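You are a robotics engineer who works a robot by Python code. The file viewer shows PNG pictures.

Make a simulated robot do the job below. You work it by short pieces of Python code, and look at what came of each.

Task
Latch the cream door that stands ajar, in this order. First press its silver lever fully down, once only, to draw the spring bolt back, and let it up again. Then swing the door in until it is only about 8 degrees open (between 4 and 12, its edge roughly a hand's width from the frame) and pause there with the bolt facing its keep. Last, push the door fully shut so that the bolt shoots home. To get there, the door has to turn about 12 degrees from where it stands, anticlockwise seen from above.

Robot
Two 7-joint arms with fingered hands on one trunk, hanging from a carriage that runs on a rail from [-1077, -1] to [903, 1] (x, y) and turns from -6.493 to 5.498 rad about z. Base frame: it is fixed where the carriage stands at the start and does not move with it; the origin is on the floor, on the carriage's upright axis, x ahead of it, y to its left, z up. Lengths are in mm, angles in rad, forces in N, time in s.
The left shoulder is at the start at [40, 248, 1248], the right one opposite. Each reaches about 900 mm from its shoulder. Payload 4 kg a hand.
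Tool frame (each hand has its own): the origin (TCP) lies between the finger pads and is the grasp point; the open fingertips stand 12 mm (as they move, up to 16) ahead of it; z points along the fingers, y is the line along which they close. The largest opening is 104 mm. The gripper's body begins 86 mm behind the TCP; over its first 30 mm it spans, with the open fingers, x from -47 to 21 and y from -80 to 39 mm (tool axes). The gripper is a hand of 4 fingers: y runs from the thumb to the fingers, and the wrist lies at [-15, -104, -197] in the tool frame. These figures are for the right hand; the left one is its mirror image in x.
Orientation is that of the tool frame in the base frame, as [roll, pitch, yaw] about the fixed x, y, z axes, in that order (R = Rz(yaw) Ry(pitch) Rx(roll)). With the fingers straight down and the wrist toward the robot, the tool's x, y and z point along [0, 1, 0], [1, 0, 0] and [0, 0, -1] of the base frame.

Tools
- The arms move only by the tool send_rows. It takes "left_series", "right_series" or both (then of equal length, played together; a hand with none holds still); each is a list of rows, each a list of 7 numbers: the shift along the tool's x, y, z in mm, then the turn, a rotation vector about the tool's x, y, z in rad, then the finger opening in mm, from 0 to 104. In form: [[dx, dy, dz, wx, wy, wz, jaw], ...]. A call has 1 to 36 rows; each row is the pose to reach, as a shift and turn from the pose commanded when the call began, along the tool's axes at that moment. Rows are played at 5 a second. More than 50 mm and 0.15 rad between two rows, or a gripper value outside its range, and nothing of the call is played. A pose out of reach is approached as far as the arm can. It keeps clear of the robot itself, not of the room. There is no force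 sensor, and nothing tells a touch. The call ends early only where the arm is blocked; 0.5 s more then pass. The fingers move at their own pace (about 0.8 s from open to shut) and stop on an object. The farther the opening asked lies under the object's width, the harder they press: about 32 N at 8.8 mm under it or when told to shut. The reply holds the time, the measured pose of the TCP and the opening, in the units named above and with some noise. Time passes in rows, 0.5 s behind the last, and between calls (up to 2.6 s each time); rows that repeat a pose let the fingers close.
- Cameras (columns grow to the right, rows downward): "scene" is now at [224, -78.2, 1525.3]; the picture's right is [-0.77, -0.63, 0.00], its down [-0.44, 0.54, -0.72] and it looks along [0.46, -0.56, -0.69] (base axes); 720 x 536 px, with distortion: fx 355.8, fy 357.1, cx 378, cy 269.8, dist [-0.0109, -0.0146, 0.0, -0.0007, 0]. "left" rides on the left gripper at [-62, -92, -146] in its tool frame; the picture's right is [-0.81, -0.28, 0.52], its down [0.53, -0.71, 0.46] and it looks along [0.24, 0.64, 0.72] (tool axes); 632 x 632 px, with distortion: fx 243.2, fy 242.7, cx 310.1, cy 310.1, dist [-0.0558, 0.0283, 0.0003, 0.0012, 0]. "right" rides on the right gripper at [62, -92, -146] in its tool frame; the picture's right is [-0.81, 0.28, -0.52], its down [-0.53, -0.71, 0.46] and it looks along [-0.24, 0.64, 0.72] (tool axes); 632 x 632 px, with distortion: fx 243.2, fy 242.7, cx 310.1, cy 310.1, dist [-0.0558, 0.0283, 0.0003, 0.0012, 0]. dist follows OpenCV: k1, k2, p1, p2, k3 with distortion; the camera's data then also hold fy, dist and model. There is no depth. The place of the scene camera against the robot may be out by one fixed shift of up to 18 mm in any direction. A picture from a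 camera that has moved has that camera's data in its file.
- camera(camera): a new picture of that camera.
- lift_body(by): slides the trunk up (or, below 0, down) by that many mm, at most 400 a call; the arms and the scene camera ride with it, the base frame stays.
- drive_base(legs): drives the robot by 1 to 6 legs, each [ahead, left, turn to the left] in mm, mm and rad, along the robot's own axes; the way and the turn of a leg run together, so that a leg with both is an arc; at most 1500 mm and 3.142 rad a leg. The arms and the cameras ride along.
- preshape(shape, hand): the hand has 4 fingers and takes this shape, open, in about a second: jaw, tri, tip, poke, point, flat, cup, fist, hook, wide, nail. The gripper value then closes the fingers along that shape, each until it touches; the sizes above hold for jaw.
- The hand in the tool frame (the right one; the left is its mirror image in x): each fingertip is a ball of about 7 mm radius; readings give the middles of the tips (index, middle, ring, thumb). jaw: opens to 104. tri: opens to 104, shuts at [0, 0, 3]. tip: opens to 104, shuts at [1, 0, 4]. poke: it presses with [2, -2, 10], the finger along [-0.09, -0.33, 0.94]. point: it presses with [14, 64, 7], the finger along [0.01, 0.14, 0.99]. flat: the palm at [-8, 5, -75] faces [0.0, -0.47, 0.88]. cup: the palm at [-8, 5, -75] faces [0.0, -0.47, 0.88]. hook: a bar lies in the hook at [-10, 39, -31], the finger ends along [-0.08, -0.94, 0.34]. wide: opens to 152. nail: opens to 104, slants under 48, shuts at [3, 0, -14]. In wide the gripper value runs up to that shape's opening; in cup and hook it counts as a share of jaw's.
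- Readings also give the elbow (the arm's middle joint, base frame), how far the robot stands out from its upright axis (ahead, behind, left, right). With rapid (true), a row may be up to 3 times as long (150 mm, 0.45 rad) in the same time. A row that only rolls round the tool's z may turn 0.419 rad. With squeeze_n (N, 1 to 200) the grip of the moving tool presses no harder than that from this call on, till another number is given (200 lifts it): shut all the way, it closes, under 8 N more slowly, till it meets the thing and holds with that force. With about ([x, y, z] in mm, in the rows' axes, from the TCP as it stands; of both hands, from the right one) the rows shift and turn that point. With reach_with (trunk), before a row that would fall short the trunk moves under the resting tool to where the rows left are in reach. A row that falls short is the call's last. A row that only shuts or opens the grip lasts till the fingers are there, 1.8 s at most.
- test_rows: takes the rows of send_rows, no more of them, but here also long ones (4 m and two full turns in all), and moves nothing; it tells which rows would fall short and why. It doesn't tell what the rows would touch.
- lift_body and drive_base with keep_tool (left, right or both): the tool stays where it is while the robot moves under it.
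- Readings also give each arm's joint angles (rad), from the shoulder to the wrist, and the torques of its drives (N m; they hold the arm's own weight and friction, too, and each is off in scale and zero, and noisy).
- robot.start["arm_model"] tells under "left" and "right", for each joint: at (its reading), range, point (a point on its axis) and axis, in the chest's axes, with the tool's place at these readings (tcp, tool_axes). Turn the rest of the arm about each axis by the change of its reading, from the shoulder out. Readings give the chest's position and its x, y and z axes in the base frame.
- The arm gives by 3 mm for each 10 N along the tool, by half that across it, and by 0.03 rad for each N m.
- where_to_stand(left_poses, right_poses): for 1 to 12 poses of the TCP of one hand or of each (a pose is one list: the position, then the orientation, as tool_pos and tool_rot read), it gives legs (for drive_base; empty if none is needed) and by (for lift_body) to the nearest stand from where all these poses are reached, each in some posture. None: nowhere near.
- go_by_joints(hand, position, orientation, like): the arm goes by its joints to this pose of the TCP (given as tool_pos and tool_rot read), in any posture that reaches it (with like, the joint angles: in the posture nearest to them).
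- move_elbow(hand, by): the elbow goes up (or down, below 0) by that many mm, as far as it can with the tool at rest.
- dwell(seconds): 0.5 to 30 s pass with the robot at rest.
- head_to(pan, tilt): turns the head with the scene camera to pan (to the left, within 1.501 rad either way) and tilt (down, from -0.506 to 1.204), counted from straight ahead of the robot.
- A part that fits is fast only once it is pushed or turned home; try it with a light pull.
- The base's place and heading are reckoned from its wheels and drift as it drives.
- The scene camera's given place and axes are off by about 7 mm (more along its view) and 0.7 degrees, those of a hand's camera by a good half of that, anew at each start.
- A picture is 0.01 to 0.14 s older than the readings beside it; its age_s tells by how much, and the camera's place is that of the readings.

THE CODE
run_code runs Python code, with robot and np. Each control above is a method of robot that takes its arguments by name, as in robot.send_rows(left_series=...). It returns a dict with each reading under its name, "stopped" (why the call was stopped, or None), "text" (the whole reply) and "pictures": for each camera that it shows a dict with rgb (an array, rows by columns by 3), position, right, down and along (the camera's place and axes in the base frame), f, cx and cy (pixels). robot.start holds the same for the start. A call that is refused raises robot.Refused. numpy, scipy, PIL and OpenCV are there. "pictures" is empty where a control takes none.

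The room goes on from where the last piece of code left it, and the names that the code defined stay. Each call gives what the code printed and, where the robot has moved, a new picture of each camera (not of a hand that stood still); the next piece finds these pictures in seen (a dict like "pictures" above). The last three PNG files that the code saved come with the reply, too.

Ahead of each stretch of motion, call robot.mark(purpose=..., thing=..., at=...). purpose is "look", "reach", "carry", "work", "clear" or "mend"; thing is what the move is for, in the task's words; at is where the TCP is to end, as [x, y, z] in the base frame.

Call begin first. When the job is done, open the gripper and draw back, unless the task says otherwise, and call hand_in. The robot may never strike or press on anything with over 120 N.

Request:
begin()

```text
The code runs in /workdir/runs/start0.
t: 0.0
left_tool_pos: [594.3, -23.3, 1323.0]
left_tool_rot: [-3.141, 0.0, 1.572]
left_grip_width: 103.6
left_shape: jaw
left_fingertips: [[-6.8, 57.9, 3.2], [10.7, 59.3, 4.0], [28.0, 60.7, 0.3], [-0.5, -59.2, 2.1]]
left_joint angles: [1.796, 0.12, -1.087, 1.253, 1.025, -1.81, 0.963]
left_joint torques: [19.86, 1.62, 5.74, 0.12, -0.35, 0.79, -0.11]
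left_elbow: [354.2, 262.1, 1334.8]
right_tool_pos: [435.3, -462.9, 1211.6]
right_tool_rot: [3.14, 0.002, 1.57]
right_grip_width: 103.7
right_shape: jaw
right_fingertips: [[5.9, 57.7, 2.9], [-10.4, 58.4, 4.3], [-28.0, 58.9, -0.9], [0.3, -59.1, 1.6]]
right_joint angles: [0.124, 1.314, 0.524, 2.046, 1.368, -1.662, 0.337]
right_joint torques: [5.57, 11.78, 5.23, 0.51, -0.16, 0.62, -0.02]
right_elbow: [74.1, -564.8, 1186.9]
trunk travel left (down, up): [-450.0, 313.0]
robot x, y, heading: [-0.3, 0.4, 0.001]
stands out: [669.0, 94.0, 340.0, 638.0]
chest position: [-0.2, 0.0, 1247.8]
chest axes: [[1.0, 0.0, 0.0], [0.0, 1.0, 0.0], [0.0, 0.0, 1.0]]
head pan, tilt: [-0.885, 0.768]
at 0 s; pictures: scene, right, left
```

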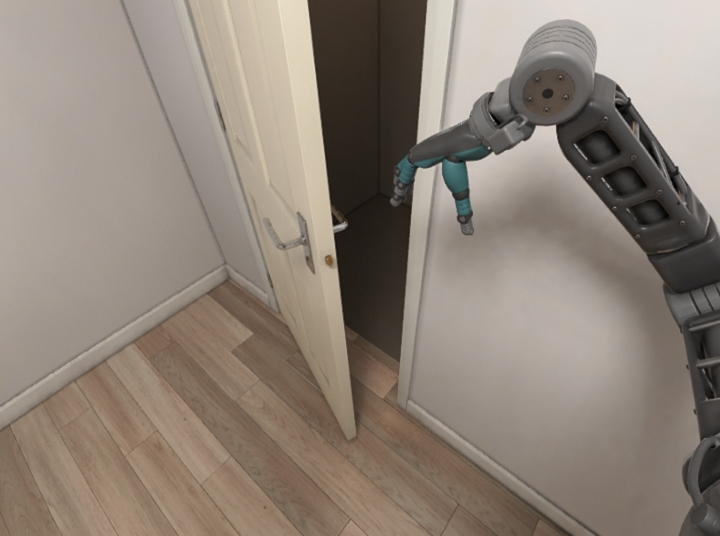

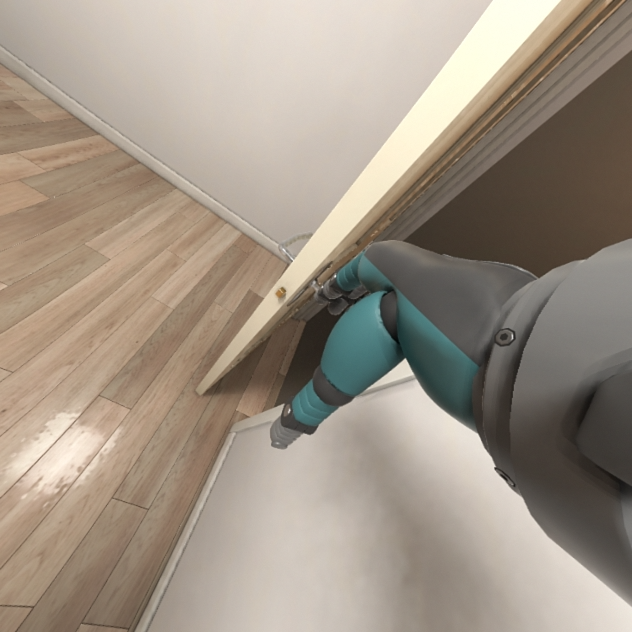

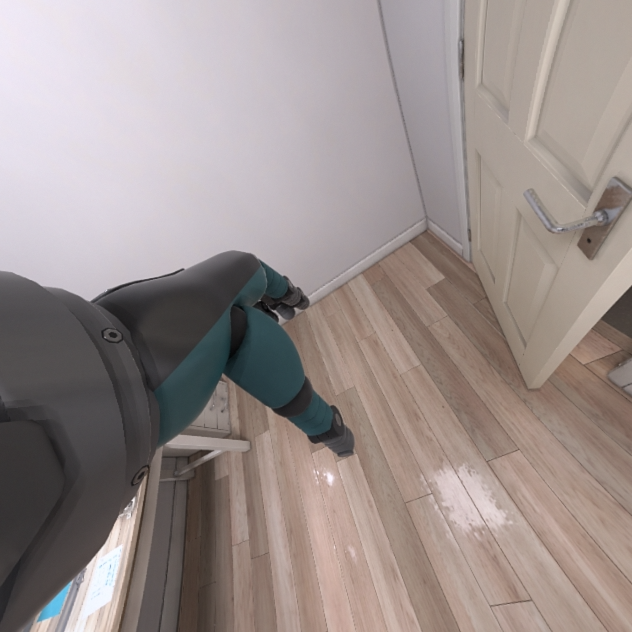

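```python
import numpy as np, cv2, json
from PIL import Image
S=robot.start
print(S.keys())
for k,v in S['pictures'].items():
    print(k,{a:(b if a!='rgb' else b.shape) for a,b in v.items()})
print(S['arm_model'])
P0=S['pictures']
def crop(p,box,scale,name):
    im=Image.fromarray(np.asarray(p['rgb']).astype(np.uint8)).crop(box)
    im=im.resize((im.width*scale,im.height*scale),Image.BICUBIC)
    im.save(name)
crop(P0['scene'],(240,170,380,300),7,'a.png')
crop(P0['left'],(500,150,632,290),7,'b.png')
crop(P0['right'],(240,210,380,340),7,'c.png')
```

```text
dict_keys(['stopped', 'text', 't', 'left_tool_pos', 'left_tool_rot', 'left_grip_width', 'left_shape', 'left_fingertips', 'left_joint angles', 'left_joint torques', 'left_elbow', 'right_tool_pos', 'right_tool_rot', 'right_grip_width', 'right_shape', 'right_fingertips', 'right_joint angles', 'right_joint torques', 'right_elbow', 'trunk travel left (down, up)', 'robot x, y, heading', 'stands out', 'chest position', 'chest axes', 'head pan, tilt', 'pictures', 'arm_model'])
scene {'position': array([ 224. ,  -78.2, 1525.3]), 'right': array([-0.7739, -0.6333,  0.    ]), 'down': array([-0.4396,  0.5371, -0.7199]), 'along': array([ 0.4559, -0.5571, -0.6941]), 'f': 355.8, 'cx': 378.0, 'cy': 269.8, 'fy': 357.1, 'dist': array([-0.0109, -0.0146,  0.    , -0.0007,  0.    ]), 'model': 'radial', 'age_s': 0.045, 'rgb': (536, 720, 3)}
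right {'position': array([ 344.7, -400.3, 1359.1]), 'right': array([ 0.2758, -0.8105,  0.5167]), 'down': array([-0.7124, -0.5332, -0.4562]), 'along': array([ 0.6452, -0.2423, -0.7245]), 'f': 243.2, 'cx': 310.1, 'cy': 310.1, 'fy': 242.7, 'dist': array([-0.0558,  0.0283,  0.0003,  0.0012,  0.    ]), 'model': 'radial', 'age_s': 0.032, 'rgb': (632, 632, 3)}
left {'position': array([ 500.6,  -86.3, 1470.7]), 'right': array([-0.275 , -0.8116, -0.5155]), 'down': array([-0.7141,  0.5314, -0.4558]), 'along': array([ 0.6438,  0.2427, -0.7256]), 'f': 243.2, 'cx': 310.1, 'cy': 310.1, 'fy': 242.7, 'dist': array([-0.0558,  0.0283,  0.0003,  0.0012,  0.    ]), 'model': 'radial', 'age_s': 0.041, 'rgb': (632, 632, 3)}
{'left': {'at': [1.79594, 0.12008, -1.08664, 1.25262, 1.02521, -1.80903, 0.96307], 'range': [[-1.15192, 2.96706], [-0.40143, 2.56563], [-2.56563, 2.56563], [0.03491, 2.51327], [-2.86234, 2.86234], [-2.00713, 2.00713], [-3.00197, 3.00197]], 'point': [[40.0, 176.5, 0.0], [40.0, 248.3, 0.0], [134.2, 259.9, 21.6], [354.0, 260.1, 86.6], [416.3, 182.4, 147.3], [488.5, -8.2, 272.3], [521.6, -8.2, 228.3]], 'axis': [[0.0, -1.0, 0.0], [-0.2233, 0.0, 0.9748], [-0.9677, -0.1197, -0.2217], [0.2519, -0.4621, -0.8503], [-0.3022, 0.7971, -0.5227], [-0.6552, -0.572, -0.4935], [-0.6015, -0.0002, 0.7988]], 'slides': [False, False, False, False, False, False, False], 'tcp': [592.9, -23.2, 75.0], 'tool_axes': [[-0.001, 1.0, -0.0005], [1.0, 0.001, -0.0004], [-0.0004, -0.0005, -1.0]]}, 'right': {'at': [0.12392, 1.31493, 0.52412, 2.04622, 1.36816, -1.66068, 0.33772], 'range': [[-1.15192, 2.96706], [-0.40143, 2.56563], [-2.56563, 2.56563], [0.03491, 2.51327], [-2.86234, 2.86234], [-2.00713, 2.00713], [-3.00197, 3.00197]], 'point': [[40.0, -176.5, 0.0], [40.0, -248.3, 0.0], [43.0, -342.4, -24.4], [74.7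, -566.1, -63.4], [165.2, -557.2, 9.7], [331.6, -478.2, 162.0], [364.7, -478.2, 118.1]], 'axis': [[0.0, -1.0, 0.0], [-0.9923, 0.0, -0.1237], [0.0313, -0.9674, -0.2511], [-0.6002, -0.2191, 0.7692], [0.6962, 0.3303, 0.6373], [0.2648, -0.9434, 0.1996], [0.6019, 0.0001, -0.7985]], 'slides': [False, False, False, False, False, False, False], 'tcp': [436.1, -463.2, -35.2], 'tool_axes': [[-0.0003, 1.0, -0.0002], [1.0, 0.0003, 0.0002], [0.0002, -0.0002, -1.0]]}}
at 0 s; pictures: a.png, b.png, c.png
```

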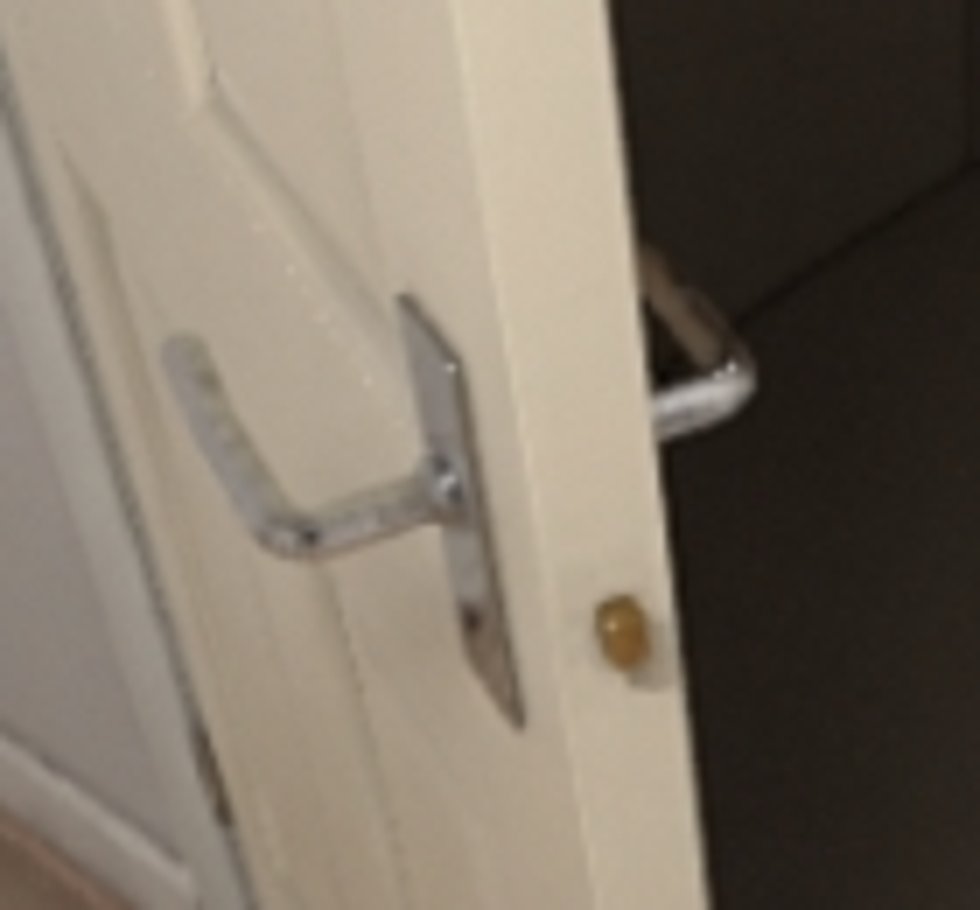

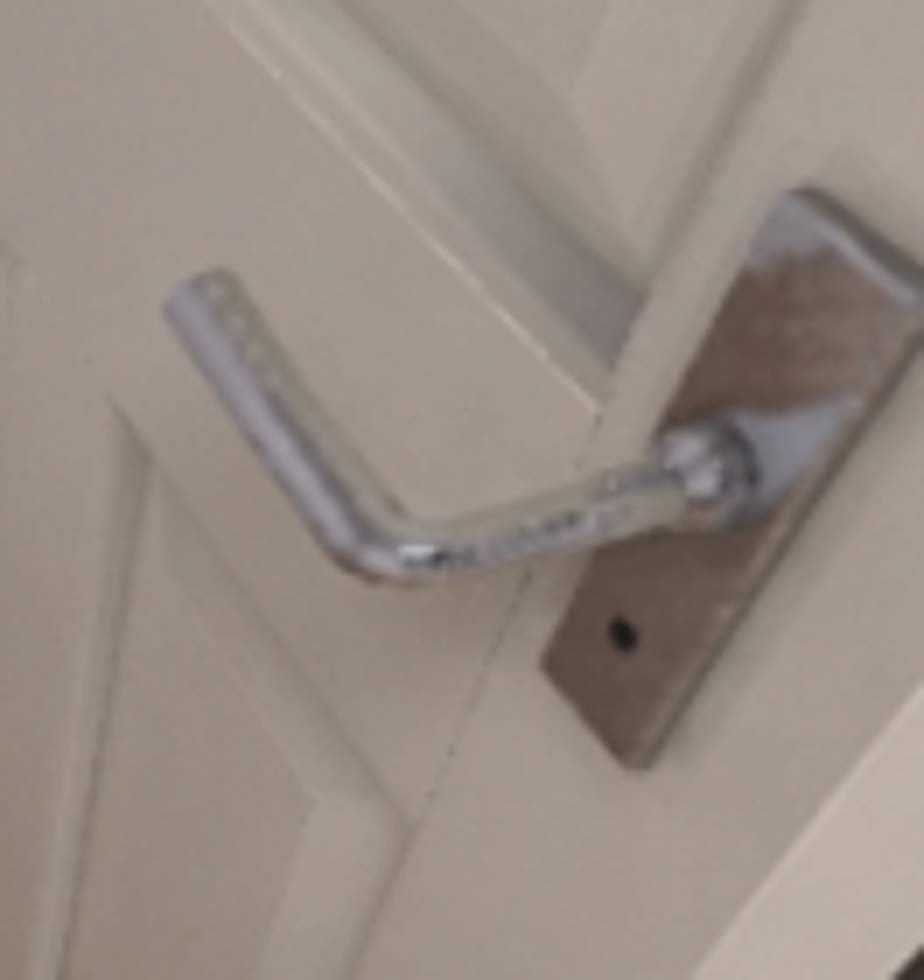

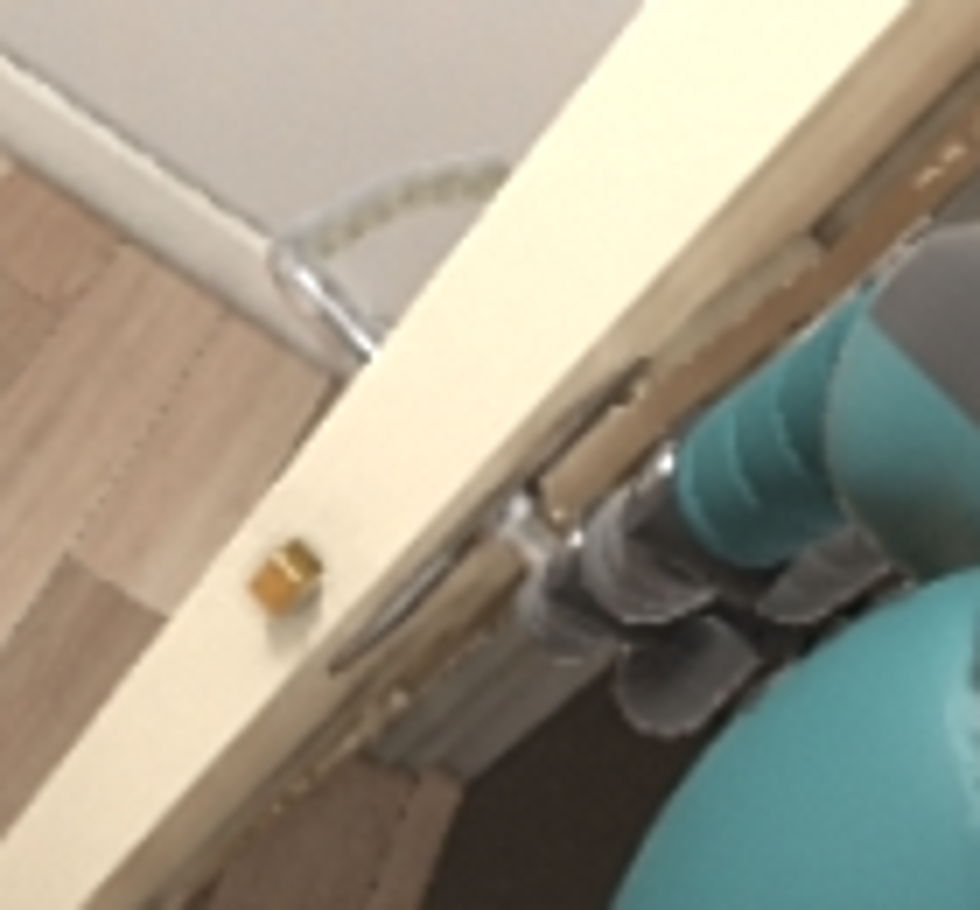

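```python
def Kd(p):
    return np.array([[p['f'],0,p['cx']],[0,p.get('fy',p['f']),p['cy']],[0,0,1.]]),np.array(p.get('dist',np.zeros(5)),float)
def ray(p,u,v):
    K,d=Kd(p)
    xy=cv2.undistortPointsIter(np.array([[[u,v]]],float),K,d,None,None,(3,100,1e-9))[0,0]
    r=p['right']*xy[0]+p['down']*xy[1]+p['along']
    return np.array(p['position'],float),r/np.linalg.norm(r)
def proj(p,X):
    K,d=Kd(p)
    X=np.atleast_2d(X)-p['position']
    c=np.stack([X@p['right'],X@p['down'],X@p['along']],1)
    return cv2.projectPoints(c,np.zeros(3),np.zeros(3),K,d)[0][:,0]
def tri(*obs):
    A=np.zeros((3,3));b=np.zeros(3);R=[]
    for p,u,v in obs:
        o,r=ray(p,u,v);M=np.eye(3)-np.outer(r,r);A+=M;b+=M@o;R.append((o,M))
    X=np.linalg.solve(A,b)
    return X.round(1),[round(float(np.linalg.norm(M@(X-o))),1) for o,M in R]
def onz(p,u,v,z=0):
    o,r=ray(p,u,v);return (o+r*(z-o[2])/r[2]).round(1)
sc,L,Rr=P0['scene'],P0['left'],P0['right']
def A(x,y):return (sc,240+x/7-.5,170+y/7-.5)
def B(x,y):return (L,500+x/7-.5,150+y/7-.5)
def C(x,y):return (Rr,240+x/7-.5,210+y/7-.5)
print('tip',tri(A(183,350),B(197,290)))
print('elbow',tri(A(287,537),B(380,555)),tri(A(287,537),B(380,555),C(290,260)))
print('hub',tri(A(445,490),B(715,475)))
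print('plate top far',tri(A(400,297),B(787,192)))
print('plate bottom near',tri(A(520,730),B(638,772)))
print('plate bottom far',tri(A(468,655),B(542,662)))
print('keyhole',tri(A(470,620),B(623,635)))
print('bolt',tri(A(623,632),C(285,578)))
crop(sc,(200,240,440,460),4,'a.png')
crop(L,(400,180,632,420),4,'b.png')
crop(Rr,(170,290,350,470),5,'c.png')
```

```text
tip (array([ 821.1, -415.5, 1059.6]), [2.2, 2.2])
elbow (array([ 732.8, -382.8, 1052.3]), [1.7, 1.7]) (array([ 750.8, -400.5, 1026. ]), [8.2, 3.6, 4.9])
hub (array([ 708.7, -423.4, 1056.3]), [2.0, 2.0])
plate top far (array([ 727. , -432.9, 1110.4]), [3.2, 3.2])
plate bottom near (array([ 694.2, -424.9,  965.4]), [1.4, 1.4])
plate bottom far (array([ 728.9, -435. ,  970. ]), [1.7, 1.7])
keyhole (array([ 710.4, -425.2, 1003. ]), [1.5, 1.5])
bolt (array([ 662. , -449.1, 1005.8]), [4.6, 4.6])
at 0 s; pictures: a.png, b.png, c.png
```

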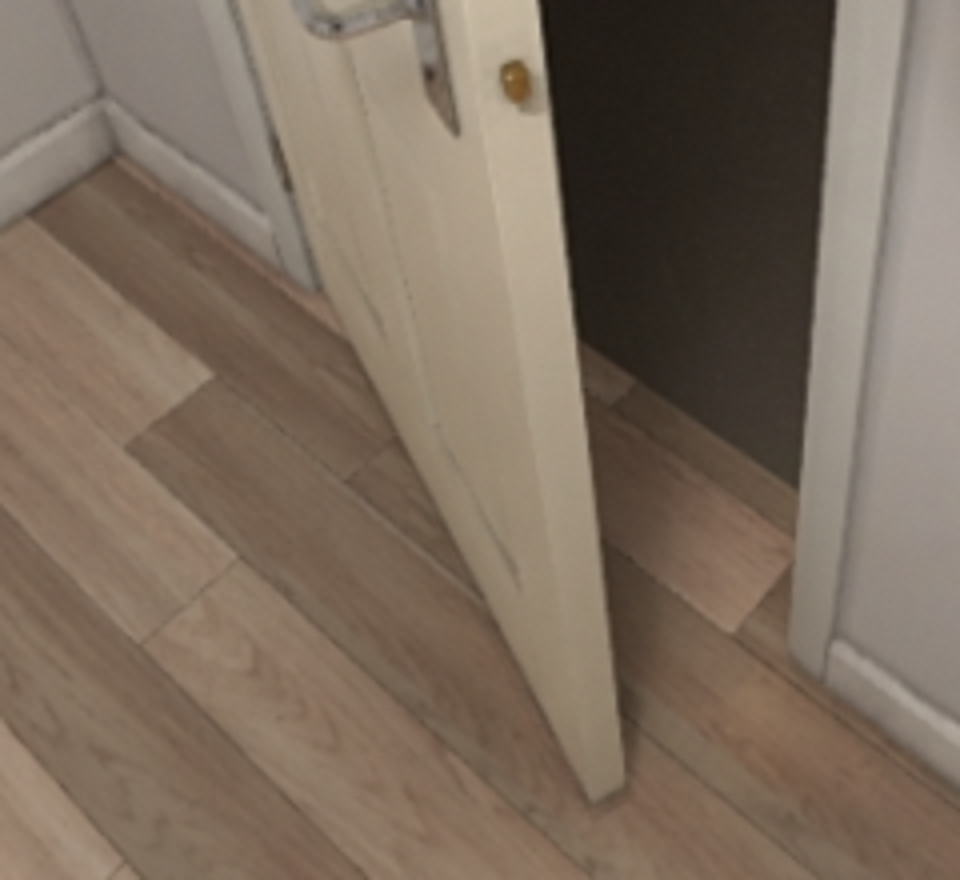

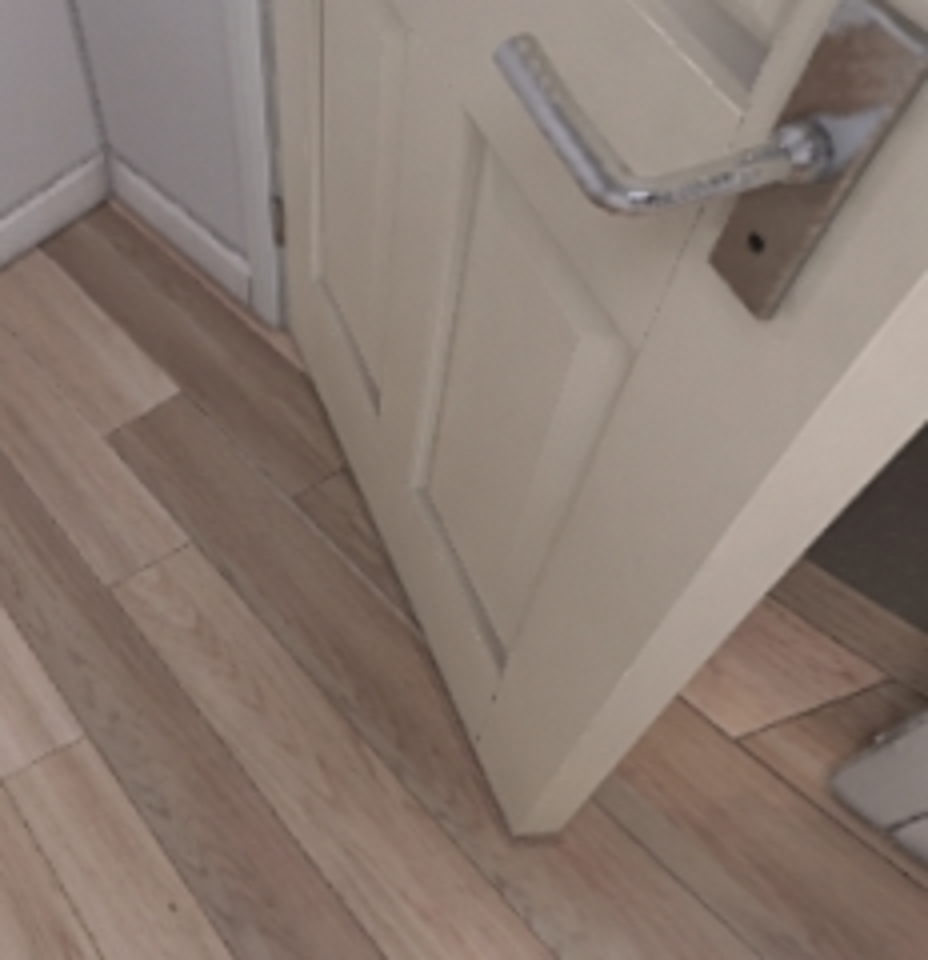

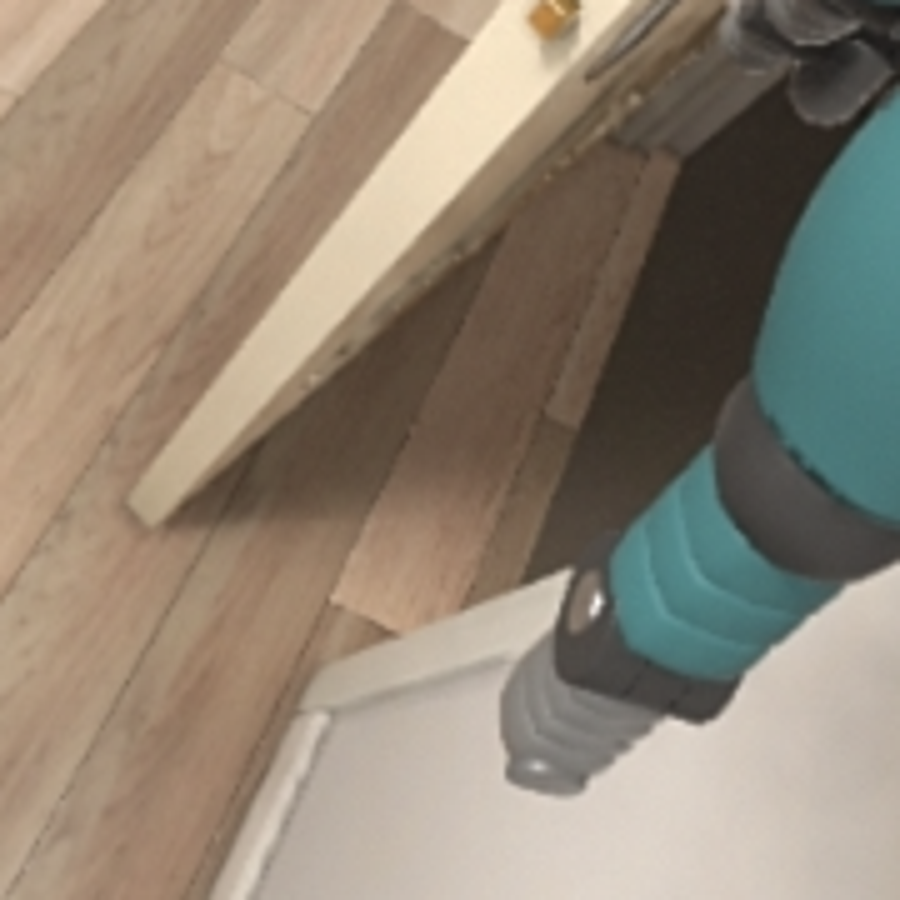

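```python
def A2(x,y):return ('s',200+x/4-.5,240+y/4-.5)
def B2(x,y):return ('l',400+x/4-.5,180+y/4-.5)
def C2(x,y):return ('r',170+x/5-.5,290+y/5-.5)
def A1(x,y):return ('s',)+A(x,y)[1:]
def B1(x,y):return ('l',)+B(x,y)[1:]
def C1(x,y):return ('r',)+C(x,y)[1:]
cams={'s':sc,'l':L,'r':Rr}
feat={
'f1':([A2(215,378),B2(180,391)],0),
'f2':([A2(124,447),B2(106,436)],0),
'f3':([A2(238,559),B2(189,544),C2(310,112)],0),
'f4':([A2(143,643),B2(110,587),C2(220,62)],0),
'f5':([A2(733,633),B2(737,738),C2(331,600)],0),
'f9':([A2(347,482),B2(293,497),C2(402,2)],0),
'f10':([A2(610,405),C2(545,412)],0),
'f11':([A2(636,382),C2(578,428)],0),
'corner':([A2(116,157),B2(109,200)],0),
'db1':([A2(592,803),B2(513,835),C2(127,502)],None),
'db2':([A2(625,786),B2(562,831),C2(155,526)],None),
'tip':([A1(183,347),B1(197,287)],None),
'hub':([A1(445,490),B1(715,475)],None),
'ptf':([A1(400,297),B1(787,192)],None),
'pbn':([A1(520,730),B1(638,772)],None),
'pbf':([A1(468,655),B1(542,662)],None),
'key':([A1(470,620),B1(623,635)],None),
'bolt':([A1(623,632),C1(285,578)],None),
'hingeLow':([A2(283,170),B2(278,222)],None),
}
for k,(ob,z) in feat.items():
    print(k,tri(*[(cams[c],u,v) for c,u,v in ob]),[onz(cams[c],u,v).tolist() for c,u,v in ob] if z==0 else '')
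```

```text
f1 (array([1344.6, -492.5,  102.9]), [3.1, 3.1]) [[1424.7, -519.0, 0.0], [1409.0, -526.6, 0.0]]
f2 (array([1332.7, -364. ,  120.6]), [5.7, 5.7]) [[1426.4, -382.2, 0.0], [1408.4, -395.1, -0.0]]
f3 (array([1156.4, -372.5,   43.7]), [6.8, 2.8, 4.0]) [[1190.9, -377.9, 0.0], [1173.8, -382.7, 0.0], [1179.2, -373.8, 0.0]]
f4 (array([1171.6, -249.7,   14.2]), [9.4, 4.4, 5.9]) [[1189.1, -245.6, 0.0], [1176.1, -255.3, 0.0], [1173.8, -250.4, 0.0]]
f5 (array([ 669.5, -658.9,   42.3]), [2.4, 1.6, 1.8]) [[684.7, -675.3, 0.0], [673.3, -674.6, 0.0], [678.6, -668.5, 0.0]]
f9 (array([ 901.5, -378.6,  554.6]), [63.3, 16.0, 59.0]) [[1171.8, -527.0, -0.0], [1158.1, -533.9, 0.0], [1405.8, -393.9, 0.0]]
f10 (array([ 973.1, -797. ,   36.2]), [6.3, 6.3]) [[998.5, -814.4, 0.0], [983.3, -808.3, 0.0]]
f11 (array([ 974. , -844. ,   35.1]), [4.1, 4.1]) [[996.3, -862.1, 0.0], [986.1, -856.0, 0.0]]
corner (array([1661.5, -597. ,  197.7]), [2.1, 2.1]) [[1874.3, -671.7, 0.0], [1842.9, -678.8, 0.0]]
db1 (array([ 668.8, -433.4,   32.8]), [4.0, 1.9, 2.3]) 
db2 (array([ 654.3, -467.8,   42.5]), [5.5, 4.4, 3.3]) 
tip (array([ 821.7, -416. , 1060.1]), [2.3, 2.3]) 
hub (array([ 708.7, -423.4, 1056.3]), [2.0, 2.0]) 
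ptf (array([ 727. , -432.9, 1110.4]), [3.2, 3.2]) 
pbn (array([ 694.2, -424.9,  965.4]), [1.4, 1.4]) 
pbf (array([ 728.9, -435. ,  970. ]), [1.7, 1.7]) 
key (array([ 710.4, -425.2, 1003. ]), [1.5, 1.5]) 
bolt (array([ 662. , -449.1, 1005.8]), [4.6, 4.6]) 
hingeLow (array([1334.3, -650.5,  345.3]), [2.6, 2.6])
at 0 s; pictures: none, as the robot has not moved
```

```python
from scipy.optimize import least_squares
from scipy.spatial.transform import Rotation as Rot
feat['f9']=([A2(347,482),B2(293,497)],0)
feat['f2']=([A2(124,447),B2(106,436)],0)
def adj(p,d):
    q=dict(p);R=Rot.from_rotvec(d[3:]).as_matrix()
    q['position']=p['position']+d[:3]
    for a in('right','down','along'):q[a]=R@p[a]
    return q
names=list(feat)
X0=np.array([tri(*[(cams[c],u,v) for c,u,v in feat[k][0]])[0] for k in names])
sig={'s':(10,.012),'l':(4,.007),'r':(4,.007)}
def res(x):
    cs={c:adj(cams[c],x[6*i:6*i+6]) for i,c in enumerate('slr')}
    X=x[18:].reshape(-1,3);r=[]
    for i,c in enumerate('slr'):
        r+=list(x[6*i:6*i+3]/sig[c][0])+list(x[6*i+3:6*i+6]/sig[c][1])
    for k,Xk in zip(names,X):
        for c,u,v in feat[k][0]:
            r+=list((proj(cs[c],Xk)[0]-[u,v])/0.5)
        if feat[k][1] is not None:r.append((Xk[2]-feat[k][1])/1)
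    return np.array(r)
o=least_squares(res,np.r_[np.zeros(18),X0.ravel()],loss='soft_l1',x_scale='jac')
print(o.cost)
for i,c in enumerate('slr'):print(c,o.x[6*i:6*i+3].round(1),np.degrees(o.x[6*i+3:6*i+6]).round(2))
CS={c:adj(cams[c],o.x[6*i:6*i+6]) for i,c in enumerate('slr')}
XX=dict(zip(names,o.x[18:].reshape(-1,3)))
for k in names:print(k,XX[k].round(1),[(proj(CS[c],XX[k])[0]-[u,v]).round(1).tolist() for c,u,v in feat[k][0]])
def T(*ob):return tri(*[(CS[c],u,v) for c,u,v in ob])
def Z(ob,z=0):return onz(CS[ob[0]],ob[1],ob[2],z)
print('elbow',T(A1(287,537),B1(380,555)))
print('frame bottom',Z(A2(790,655)),Z(A2(826,682)),Z(B2(832,790)),Z(B2(890,832)),Z(C2(300,706)))
print('hinge side frame',Z(A2(316,292)),Z(B2(280,328)),Z(B2(250,308)))
print('door bottom',Z(A2(350,340),10),Z(B2(292,335),10),Z(B2(400,590),10))
crop(sc,(170,0,470,200),3,'a.png')
crop(L,(420,0,632,200),4,'b.png')
```

```text
8.679017483317024
s [  4.   -3.4 -13.5] [ 0.07  0.15 -0.23]
l [ 0.7  0.5 -0. ] [ 0.11 -0.06  0.21]
r [-1.4  0.   1.5] [-0.04 -0.02 -0.07]
f1 [1411.  -520.1   -0. ] [[-0.2, -0.1], [0.2, 0.2]]
f2 [1411.9 -386.2    0. ] [[0.2, -0.1], [-0.3, 0.2]]
f3 [ 1.1785e+03 -3.7800e+02  1.0000e-01] [[-0.3, 0.4], [0.1, -0.3], [0.3, 0.3]]
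f4 [ 1.178e+03 -2.496e+02 -1.000e-01] [[0.1, -0.0], [0.2, 0.1], [-0.0, -0.6]]
f5 [ 677.9 -670.8    0. ] [[-0.3, 0.3], [0.2, -0.1], [0.1, 0.0]]
f9 [1160.9 -527.6   -0. ] [[-0.1, -0.1], [0.1, 0.2]]
f10 [ 985.5 -810.8    0. ] [[0.2, 0.2], [0.2, -0.4]]
f11 [ 985.3 -858.3    0. ] [[-0.0, -0.0], [-0.0, 0.1]]
corner [1850.1 -671.6    0. ] [[0.0, 0.2], [-0.0, -0.3]]
db1 [ 674.2 -437.1    4.6] [[0.0, 0.1], [0.1, -0.1], [-0.0, -0.1]]
db2 [ 658.3 -471.8   18.7] [[0.2, -1.2], [-0.5, 0.0], [-0.5, 0.6]]
tip [ 849.7 -437.9 1025.3] [[-0.0, 0.1], [0.0, -0.1]]
hub [ 723.1 -439.2 1030.1] [[0.1, -0.1], [-0.0, 0.1]]
ptf [ 743.5 -450.3 1084.9] [[-0.1, 0.2], [0.0, -0.1]]
pbn [ 707.  -439.3  937.3] [[0.0, -0.0], [-0.0, 0.0]]
pbf [ 744.7 -451.4  939.4] [[-0.0, 0.1], [0.0, -0.1]]
key [ 724.6 -440.7  975. ] [[0.1, -0.1], [-0.0, 0.1]]
bolt [ 662.5 -450.3  998.5] [[-0.0, -0.0], [-0.0, 0.0]]
hingeLow [1425.2 -703.9  228.6] [[0.1, -0.3], [-0.2, 0.3]]
elbow (array([ 750.3, -398.6, 1023.2]), [0.0, 0.0])
frame bottom [ 613.  -692.3    0. ] [ 564.3 -692.6    0. ] [ 607.9 -687.3    0. ] [ 562.7 -688.5    0. ] [ 574.6 -688.4    0. ]
hinge side frame [1419.5 -694.5    0. ] [1417.7 -693.2    0. ] [1479.2 -686.7    0. ]
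door bottom [1314.1 -666.5   10. ] [1389.4 -692.7   10. ] [ 972.4 -537.8   10. ]
at 0 s; pictures: a.png, b.png
```

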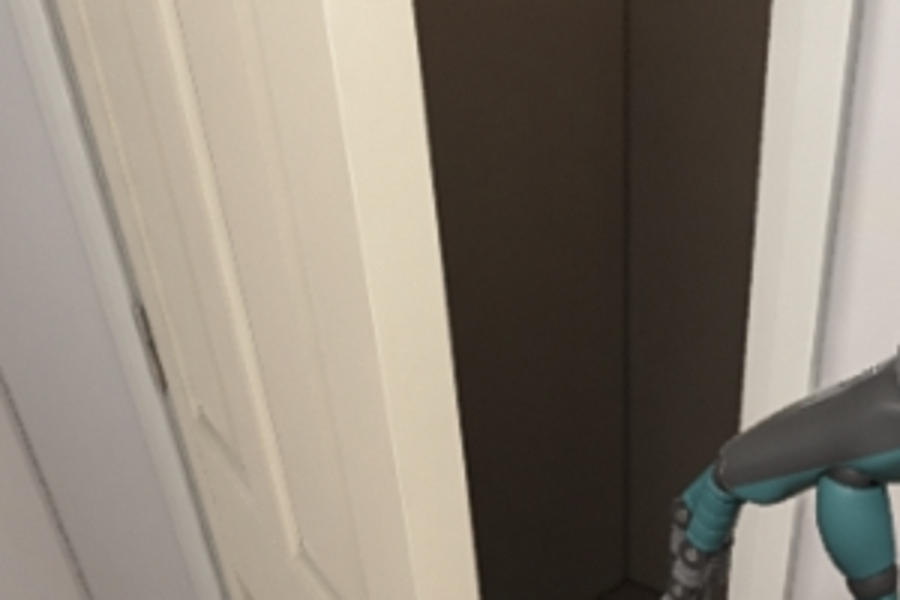

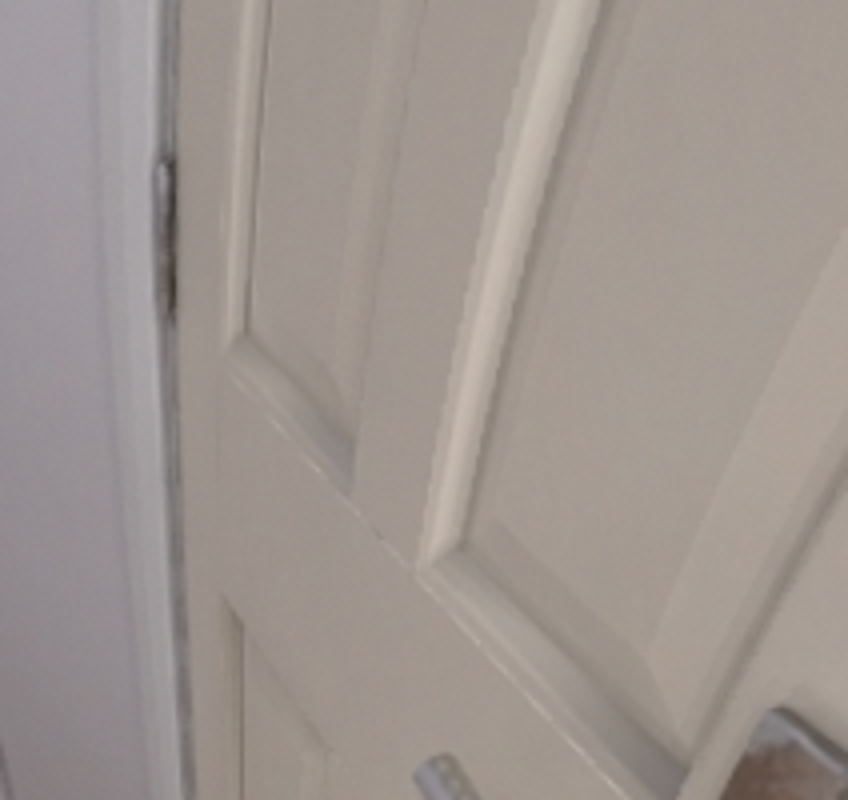

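```python
AM=S['arm_model']
def fk(hand,q):
    m=AM[hand];R=np.eye(3);t=np.zeros(3);pts=[]
    for i in range(7):
        a=np.array(m['axis'][i]);a/=np.linalg.norm(a);p=np.array(m['point'][i])
        pts.append(R@p+t)
        Ri=Rot.from_rotvec(a*(q[i]-m['at'][i])).as_matrix()
        t=R@(p-Ri@p)+t;R=R@Ri
    return R@np.array(m['tcp'])+t,R@np.array(m['tool_axes']).T,np.array(pts)
def Rz(a):return Rot.from_euler('z',a).as_matrix()
def ik(hand,p,R,q0,w=.02):
    rg=np.array(AM[hand]['range'])
    def f(q):
        pp,RR,_=fk(hand,q)
        return np.r_[(pp-p)/10,Rot.from_matrix(RR@R.T).as_rotvec()*30,w*(q-q0)]
    o=least_squares(f,np.clip(q0,rg[:,0]+.06,rg[:,1]-.06),bounds=(rg[:,0]+.05,rg[:,1]-.05))
    return o.x,np.linalg.norm(o.fun[:6])
H=np.array([1417.,-700.,0]); a0=np.radians(19.5); up=np.array([0,0,1.])
W=np.linalg.norm(XX['db1'][:2]-H[:2]);print('W',W,np.degrees(np.arctan2(XX['db1'][1]-H[1],H[0]-XX['db1'][0])))
def un(a):return np.array([np.cos(a),-np.sin(a),0]),np.array([np.sin(a),np.cos(a),0])
def D(uu,nn,z,a=None):
    u,n=un(a0 if a is None else a);return H+(uu-W)*u+nn*n+z*up
def toD(X,a=None):
    u,n=un(a0 if a is None else a);d=np.array(X)-H;return np.array([d@u+W,d@n,d[2]]).round(1)
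for k in('tip','hub','ptf','pbn','pbf','key','bolt','db2','hingeLow'):print(k,toD(XX[k]))
def grasp(a,th,phi=np.radians(25),back=0,ug=125,ng=53,zg=1023):
    u,n=un(a);z=-n*np.cos(phi)-up*np.sin(phi);y=-n*np.sin(phi)+up*np.cos(phi)
    R=np.stack([u,y,z],1);p=D(ug,ng,zg,a)-back*z;c=D(51,0,1027,a)
    Q=Rot.from_rotvec(n*th).as_matrix()
    return c+Q@(p-c),Q@R
print('pressed',grasp(a0,.7)[0],grasp(a0,0)[0])
seq=[grasp(a0,0,back=120),grasp(a0,0),grasp(a0,.4),grasp(a0,.85),grasp(a0,0),grasp(np.radians(8),0),grasp(-.02,0)]
for x0,h,lift in[(400,-55,0),(450,-55,0),(500,-50,0),(500,-60,0),(450,-65,0),(400,-70,0)]:
    Rb=Rz(np.radians(h));cb=np.array([x0,0,1247.8+lift]);q=np.array(AM['left']['at'])
    print('---',x0,h,lift)
    for p,R in seq:
        q,e=ik('left',Rb.T@(p-cb),Rb.T@R,q)
        print(q.round(2),round(e,2),'elbow',(Rb@fk('left',q)[2][3]+cb).round())
    pr=np.array(S['right_tool_pos']);Rr_=Rot.from_euler('xyz',S['right_tool_rot']).as_matrix()
    q,e=ik('right',Rb.T@(pr-cb),Rb.T@Rr_,np.array(AM['right']['at']))
    print('right',q.round(2),round(e,2),(Rb@fk('right',q)[2][3]+cb).round())
poses=[list(p)+list(Rot.from_matrix(R).as_euler('xyz')) for p,R in seq]
print(robot.where_to_stand(left_poses=[[float(v) for v in p] for p in poses])['text'])
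print(robot.where_to_stand(right_poses=[[float(v) for v in p] for p in poses])['text'])
```

```text
W 788.0057787650327 19.490809848269354
tip [ 165.8   57.7 1025.3]
hub [  46.8   14.2 1030.1]
ptf [  69.8   10.6 1084.9]
pbn [ 31.7   8.8 937.3]
pbf [ 71.3   9.9 939.4]
key [ 48.7  13.3 975. ]
bolt [ -6.6 -16.5 998.5]
db2 [ -3.3 -38.2  18.7]
hingeLow [797.   -1.  228.6]
pressed [ 790.88239853 -422.05514765  976.2685224 ] [ 809.71500764 -428.72412431 1023.        ]
--- 400 -55 0
[ 0.94  1.32 -1.39  1.96  0.78  0.6   0.45] 0.0 elbow [ 931.  209. 1187.]
[ 0.92  0.95 -1.38  1.71  0.81  0.52  0.33] 0.0 elbow [ 927.  110. 1123.]
[ 0.86  0.92 -1.39  1.68  0.96  0.53  0.54] 0.0 elbow [ 921.  107. 1108.]
[ 0.79  0.89 -1.39  1.69  1.15  0.51  0.74] 0.0 elbow [ 912.  109. 1091.]
[ 0.91  0.95 -1.37  1.71  0.8   0.52  0.34] 0.0 elbow [ 927.  110. 1122.]
[ 0.67  0.46 -0.94  1.49  0.81  0.18 -0.02] 0.0 elbow [ 843.   15. 1023.]
[ 0.73  0.05 -0.76  1.08  0.75  0.16 -0.24] 0.0 elbow [ 755.  -84. 1020.]
right [ 0.82  0.87 -0.11  2.21  1.61 -1.85  0.04] 0.0 [ 120. -461. 1126.]
--- 450 -55 0
[ 0.82  1.3  -1.3   2.09  0.91  0.52  0.25] 0.0 elbow [ 978.  211. 1175.]
[ 0.82  0.92 -1.3   1.82  0.92  0.43  0.13] 0.0 elbow [ 968.  110. 1102.]
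[ 0.75  0.88 -1.3   1.78  1.07  0.46  0.33] 0.0 elbow [ 959.  109. 1086.]
[ 0.66  0.84 -1.29  1.78  1.27  0.45  0.51] 0.0 elbow [ 947.  112. 1066.]
[ 0.81  0.91 -1.29  1.82  0.91  0.43  0.14] 0.0 elbow [ 968.  111. 1101.]
[ 0.54  0.34 -0.82  1.56  0.78  0.07 -0.17] 0.0 elbow [850.  14. 989.]
[ 0.62 -0.08 -0.65  1.14  0.67  0.1  -0.37] 0.0 elbow [ 760.  -84. 1000.]
right [ 0.64  1.08  0.07  2.25  1.77 -1.75 -0.04] 0.0 [  99. -434. 1146.]
--- 500 -50 0
[ 0.55  1.08 -1.    2.14  0.7   0.31  0.32] 0.0 elbow [ 994.  224. 1107.]
[ 0.65  0.71 -1.12  1.83  0.63  0.26  0.26] 0.0 elbow [ 971.  120. 1045.]
[ 0.56  0.67 -1.09  1.79  0.79  0.26  0.41] 0.0 elbow [ 954.  124. 1025.]
[ 0.43  0.61 -1.03  1.78  0.99  0.22  0.55] 0.0 elbow [926. 133. 999.]
[ 0.65  0.71 -1.12  1.83  0.63  0.26  0.26] 0.0 elbow [ 971.  120. 1045.]
[ 0.5   0.15 -0.84  1.53  0.44  0.02  0.04] 0.0 elbow [848.  13. 974.]
[ 0.59 -0.27 -0.65  1.06  0.32  0.11 -0.17] 0.0 elbow [ 758.  -84. 1005.]
right [ 0.18  1.08  0.68  2.31  1.88 -1.88 -0.1 ] 0.0 [ 140. -417. 1118.]
--- 500 -60 0
[-0.11  1.15 -0.36  2.26  0.62  0.29  0.34] 0.0 elbow [ 995.  224. 1104.]
[ 0.3   0.82 -0.75  1.97  0.47  0.2   0.33] 0.0 elbow [ 973.  121. 1027.]
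[ 0.22  0.75 -0.73  1.93  0.63  0.21  0.47] 0.0 elbow [ 952.  126. 1007.]
[ 0.1   0.66 -0.68  1.92  0.81  0.16  0.62] 0.0 elbow [920. 136. 983.]
[ 0.3   0.82 -0.75  1.97  0.47  0.2   0.33] 0.0 elbow [ 973.  121. 1027.]
[ 0.33  0.25 -0.64  1.7   0.25 -0.03  0.15] 0.0 elbow [852.  10. 954.]
[ 0.45 -0.18 -0.47  1.29  0.09  0.02 -0.03] 0.0 elbow [755. -86. 974.]
right [ 0.62  1.08  0.1   2.22  1.82 -1.78 -0.14] 0.0 [ 111. -399. 1144.]
--- 450 -65 0
[ 1.14  1.57 -1.74  2.21  1.12  0.68  0.07] 0.0 elbow [ 997.  183. 1231.]
[ 1.08  1.18 -1.69  1.96  1.33  0.66 -0.16] 0.0 elbow [1009.   70. 1173.]
[ 1.02  1.13 -1.7   1.92  1.44  0.72  0.09] 0.0 elbow [1005.   61. 1157.]
[ 0.94  1.08 -1.71  1.91  1.58  0.76  0.36] 0.0 elbow [ 999.   54. 1138.]
[ 1.06  1.18 -1.66  1.96  1.32  0.65 -0.16] 0.0 elbow [1009.   72. 1171.]
[ 1.08  0.78 -1.61  1.74  1.89  0.68 -0.72] 0.0 elbow [ 974.  -45. 1129.]
[ 1.11  0.45 -1.56  1.37  2.09  0.72 -0.88] 0.0 elbow [ 910. -132. 1113.]
right [ 0.9   0.73 -0.19  2.13  1.59 -1.9  -0.08] 0.0 [ 138. -422. 1118.]
--- 400 -70 0
[ 1.34  1.73 -1.93  2.13  0.95  0.75  0.28] 0.0 elbow [ 944.  182. 1243.]
[ 1.25  1.33 -1.89  1.92  1.25  0.77 -0.  ] 0.0 elbow [ 970.   62. 1206.]
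[ 1.19  1.28 -1.91  1.88  1.38  0.83  0.25] 0.0 elbow [ 968.   49. 1193.]
[ 1.12  1.23 -1.93  1.89  1.53  0.86  0.52] 0.0 elbow [ 965.   38. 1178.]
[ 1.23  1.34 -1.87  1.92  1.25  0.76 -0.  ] 0.0 elbow [ 970.   63. 1204.]
[ 1.22  0.96 -1.77  1.75  1.84  0.75 -0.53] 0.0 elbow [ 948.  -51. 1169.]
[ 1.22  0.64 -1.71  1.43  2.1   0.78 -0.73] 0.0 elbow [ 895. -139. 1148.]
right [ 1.02  0.48 -0.37  2.    1.43 -1.92 -0.09] 0.0 [ 138. -419. 1119.]
legs: [[223.9, 0.2, 0.0], [0.0, 0.0, -1.571]]
by: 0.0
legs: [[373.9, 0.4, 0.0]]
by: 0.0
at 0 s; pictures: scene
```

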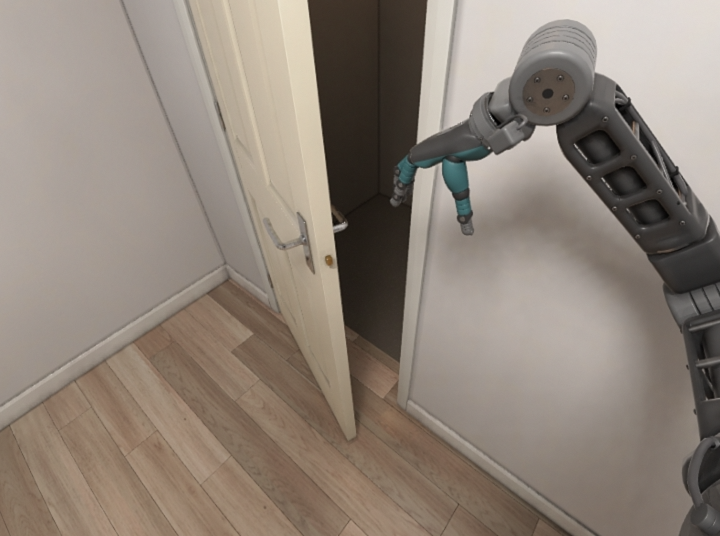

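```python
from scipy.spatial.transform import Slerp
def pose(r,h):return np.array(r[h+'_tool_pos'],float),Rot.from_euler('xyz',r[h+'_tool_rot']).as_matrix()
def rel(c,poses,jaws):
    p0,R0=c
    if np.isscalar(jaws):jaws=[jaws]*len(poses)
    return [[float(v) for v in np.r_[R0.T@(p-p0),Rot.from_matrix(R0.T@R).as_rotvec(),j]] for (p,R),j in zip(poses,jaws)]
def ease(n):
    t=np.arange(1,n+1)/n;return .35*t+.65*(.5-.5*np.cos(np.pi*t))
def line(a,b,n):
    sl=Slerp([0,1],Rot.from_matrix([a[1],b[1]]))
    return [(a[0]+s*(b[0]-a[0]),sl(min(s,1)).as_matrix()) for s in ease(n)]
def show(r,ks=('stopped','t','left_tool_pos','left_tool_rot','left_grip_width','left_joint angles','left_joint torques','left_elbow','robot x, y, heading','chest position')):
    for k in ks:print(k,r.get(k))
x0,h0=400.,np.radians(-55)
Rb=Rz(h0);cb=np.array([x0,0,0])
pg=grasp(a0,0,back=120)
Lpre=(Rb.T@(pg[0]-cb),Rb.T@pg[1])
cl=pose(S,'left');cr=pose(S,'right')
Rin=(np.array([400,-270,1190.]),cr[1])
n=14
lrows=rel(cl,line(cl,Lpre,n),list(104+(64-104)*ease(n)))
rrows=rel(cr,line(cr,Rin,n),104)
print(Lpre[0],np.abs(np.linalg.norm(np.diff(np.array(lrows)[:,:3],axis=0),axis=1)).max(),np.linalg.norm(np.diff(np.array(lrows)[:,3:6],axis=0),axis=1).max())
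print(robot.test_rows(left_series=lrows,right_series=rrows)['text'])
```

```text
[ 523.03764358  178.25353875 1073.71419141] 31.959512114828147 0.1408439372309853
every row is in reach
left fingertips at the last pose, as now bent (base frame): [[533.0, 153.0, 1125.0], [547.0, 161.0, 1125.0], [559.0, 174.0, 1128.0], [508.0, 197.0, 1019.0]]
right fingertips at the last pose, as now bent (base frame): [[459.0, -264.0, 1189.0], [460.0, -281.0, 1188.0], [460.0, -298.0, 1192.0], [342.0, -270.0, 1190.0]]
at 0 s; pictures: scene
```

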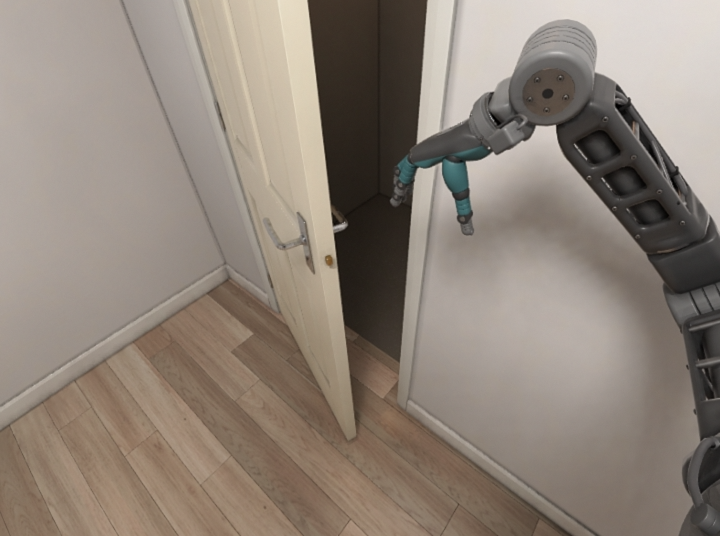

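```python
for uv in[(246,445),(190,475),(232,400),(190,560),(185,620)]:print(uv,onz(CS['l'],*uv,0))
for uv in[(160,450),(150,500),(125,625),(105,580),(55,600)]:print(uv,onz(CS['l'],*uv,750),onz(CS['l'],*uv,900))
crop(L,(0,360,300,632),3,'a.png')
```

```text
(246, 445) [1045.1 1247.6    0. ]
(190, 475) [1034.  1855.4    0. ]
(232, 400) [1439.4 1349.5    0. ]
(190, 560) [ 543.3 1814.     0. ]
(185, 620) [ 314.1 1818.3    0. ]
(160, 450) [ 926.1 1079.3  750. ] [837.7 836.8 900. ]
(150, 500) [ 746.8 1106.2  750. ] [695.7 858.1 900. ]
(125, 625) [ 448.4 1120.7  750. ] [459.4 869.6 900. ]
(105, 580) [ 571.  1298.9  750. ] [ 556.5 1010.7  900. ]
(55, 600) [ 590.9 1599.5  750. ] [ 572.3 1248.7  900. ]
at 0 s; pictures: a.png
```

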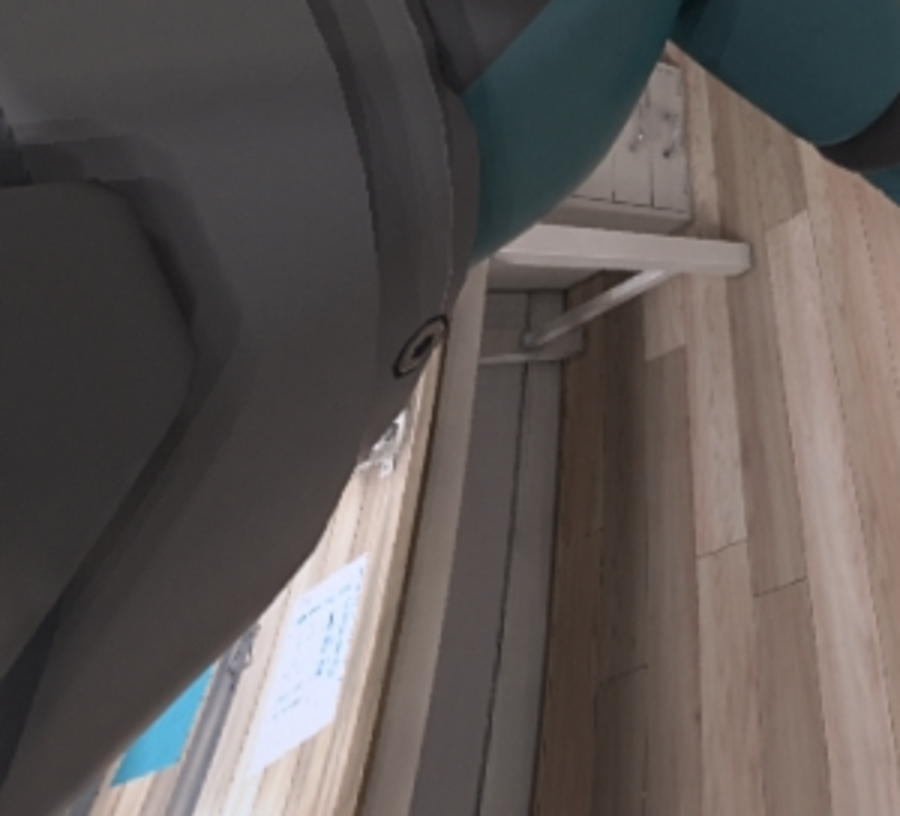

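```python
robot.mark(purpose="reach",thing="silver lever",at=[float(v) for v in Lpre[0]])
r=robot.send_rows(left_series=lrows,right_series=rrows)
print(r['text'])
r1=r
```

```text
t: 3.4
left_tool_pos: [522.6, 177.0, 1072.8]
left_tool_rot: [2.005, -0.004, 0.621]
left_grip_width: 63.1
left_shape: jaw
left_fingertips: [[-5.7, 38.8, 4.3], [11.3, 38.9, 3.8], [26.8, 39.3, 0.0], [0.4, -40.4, 2.5]]
left_joint angles: [0.257, 1.161, -0.583, 1.965, 0.246, 0.478, 0.855]
left_joint torques: [11.16, 7.81, 6.45, 4.02, 0.32, 1.0, -0.08]
left_elbow: [99.1, 542.3, 1110.0]
right_tool_pos: [398.9, -269.9, 1192.3]
right_tool_rot: [3.14, 0.002, 1.57]
right_grip_width: 103.7
right_shape: jaw
right_fingertips: [[5.9, 57.7, 2.9], [-10.4, 58.4, 4.3], [-28.0, 58.9, -0.9], [0.3, -59.1, 1.6]]
right_joint angles: [0.03, 1.902, 0.419, 2.429, 1.583, -1.223, 1.023]
right_joint torques: [4.93, 7.72, 4.86, -2.54, -0.48, 0.34, -0.07]
right_elbow: [65.3, -552.4, 1363.1]
left joints allow a turn about the tool's z of: [4.363, -2.618]
right joints allow a turn about the tool's z of: [2.094, -3.84]
trunk travel left (down, up): [-450.0, 313.0]
robot x, y, heading: [-0.3, 0.4, 0.001]
stands out: [566.0, 94.0, 619.0, 630.0]
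chest position: [0.6, 0.1, 1246.5]
chest axes: [[1.0, 0.0, 0.0], [0.0, 1.0, 0.0], [0.0, 0.0, 1.0]]
head pan, tilt: [-0.885, 0.768]
at 3 s; pictures: scene, right, left
```

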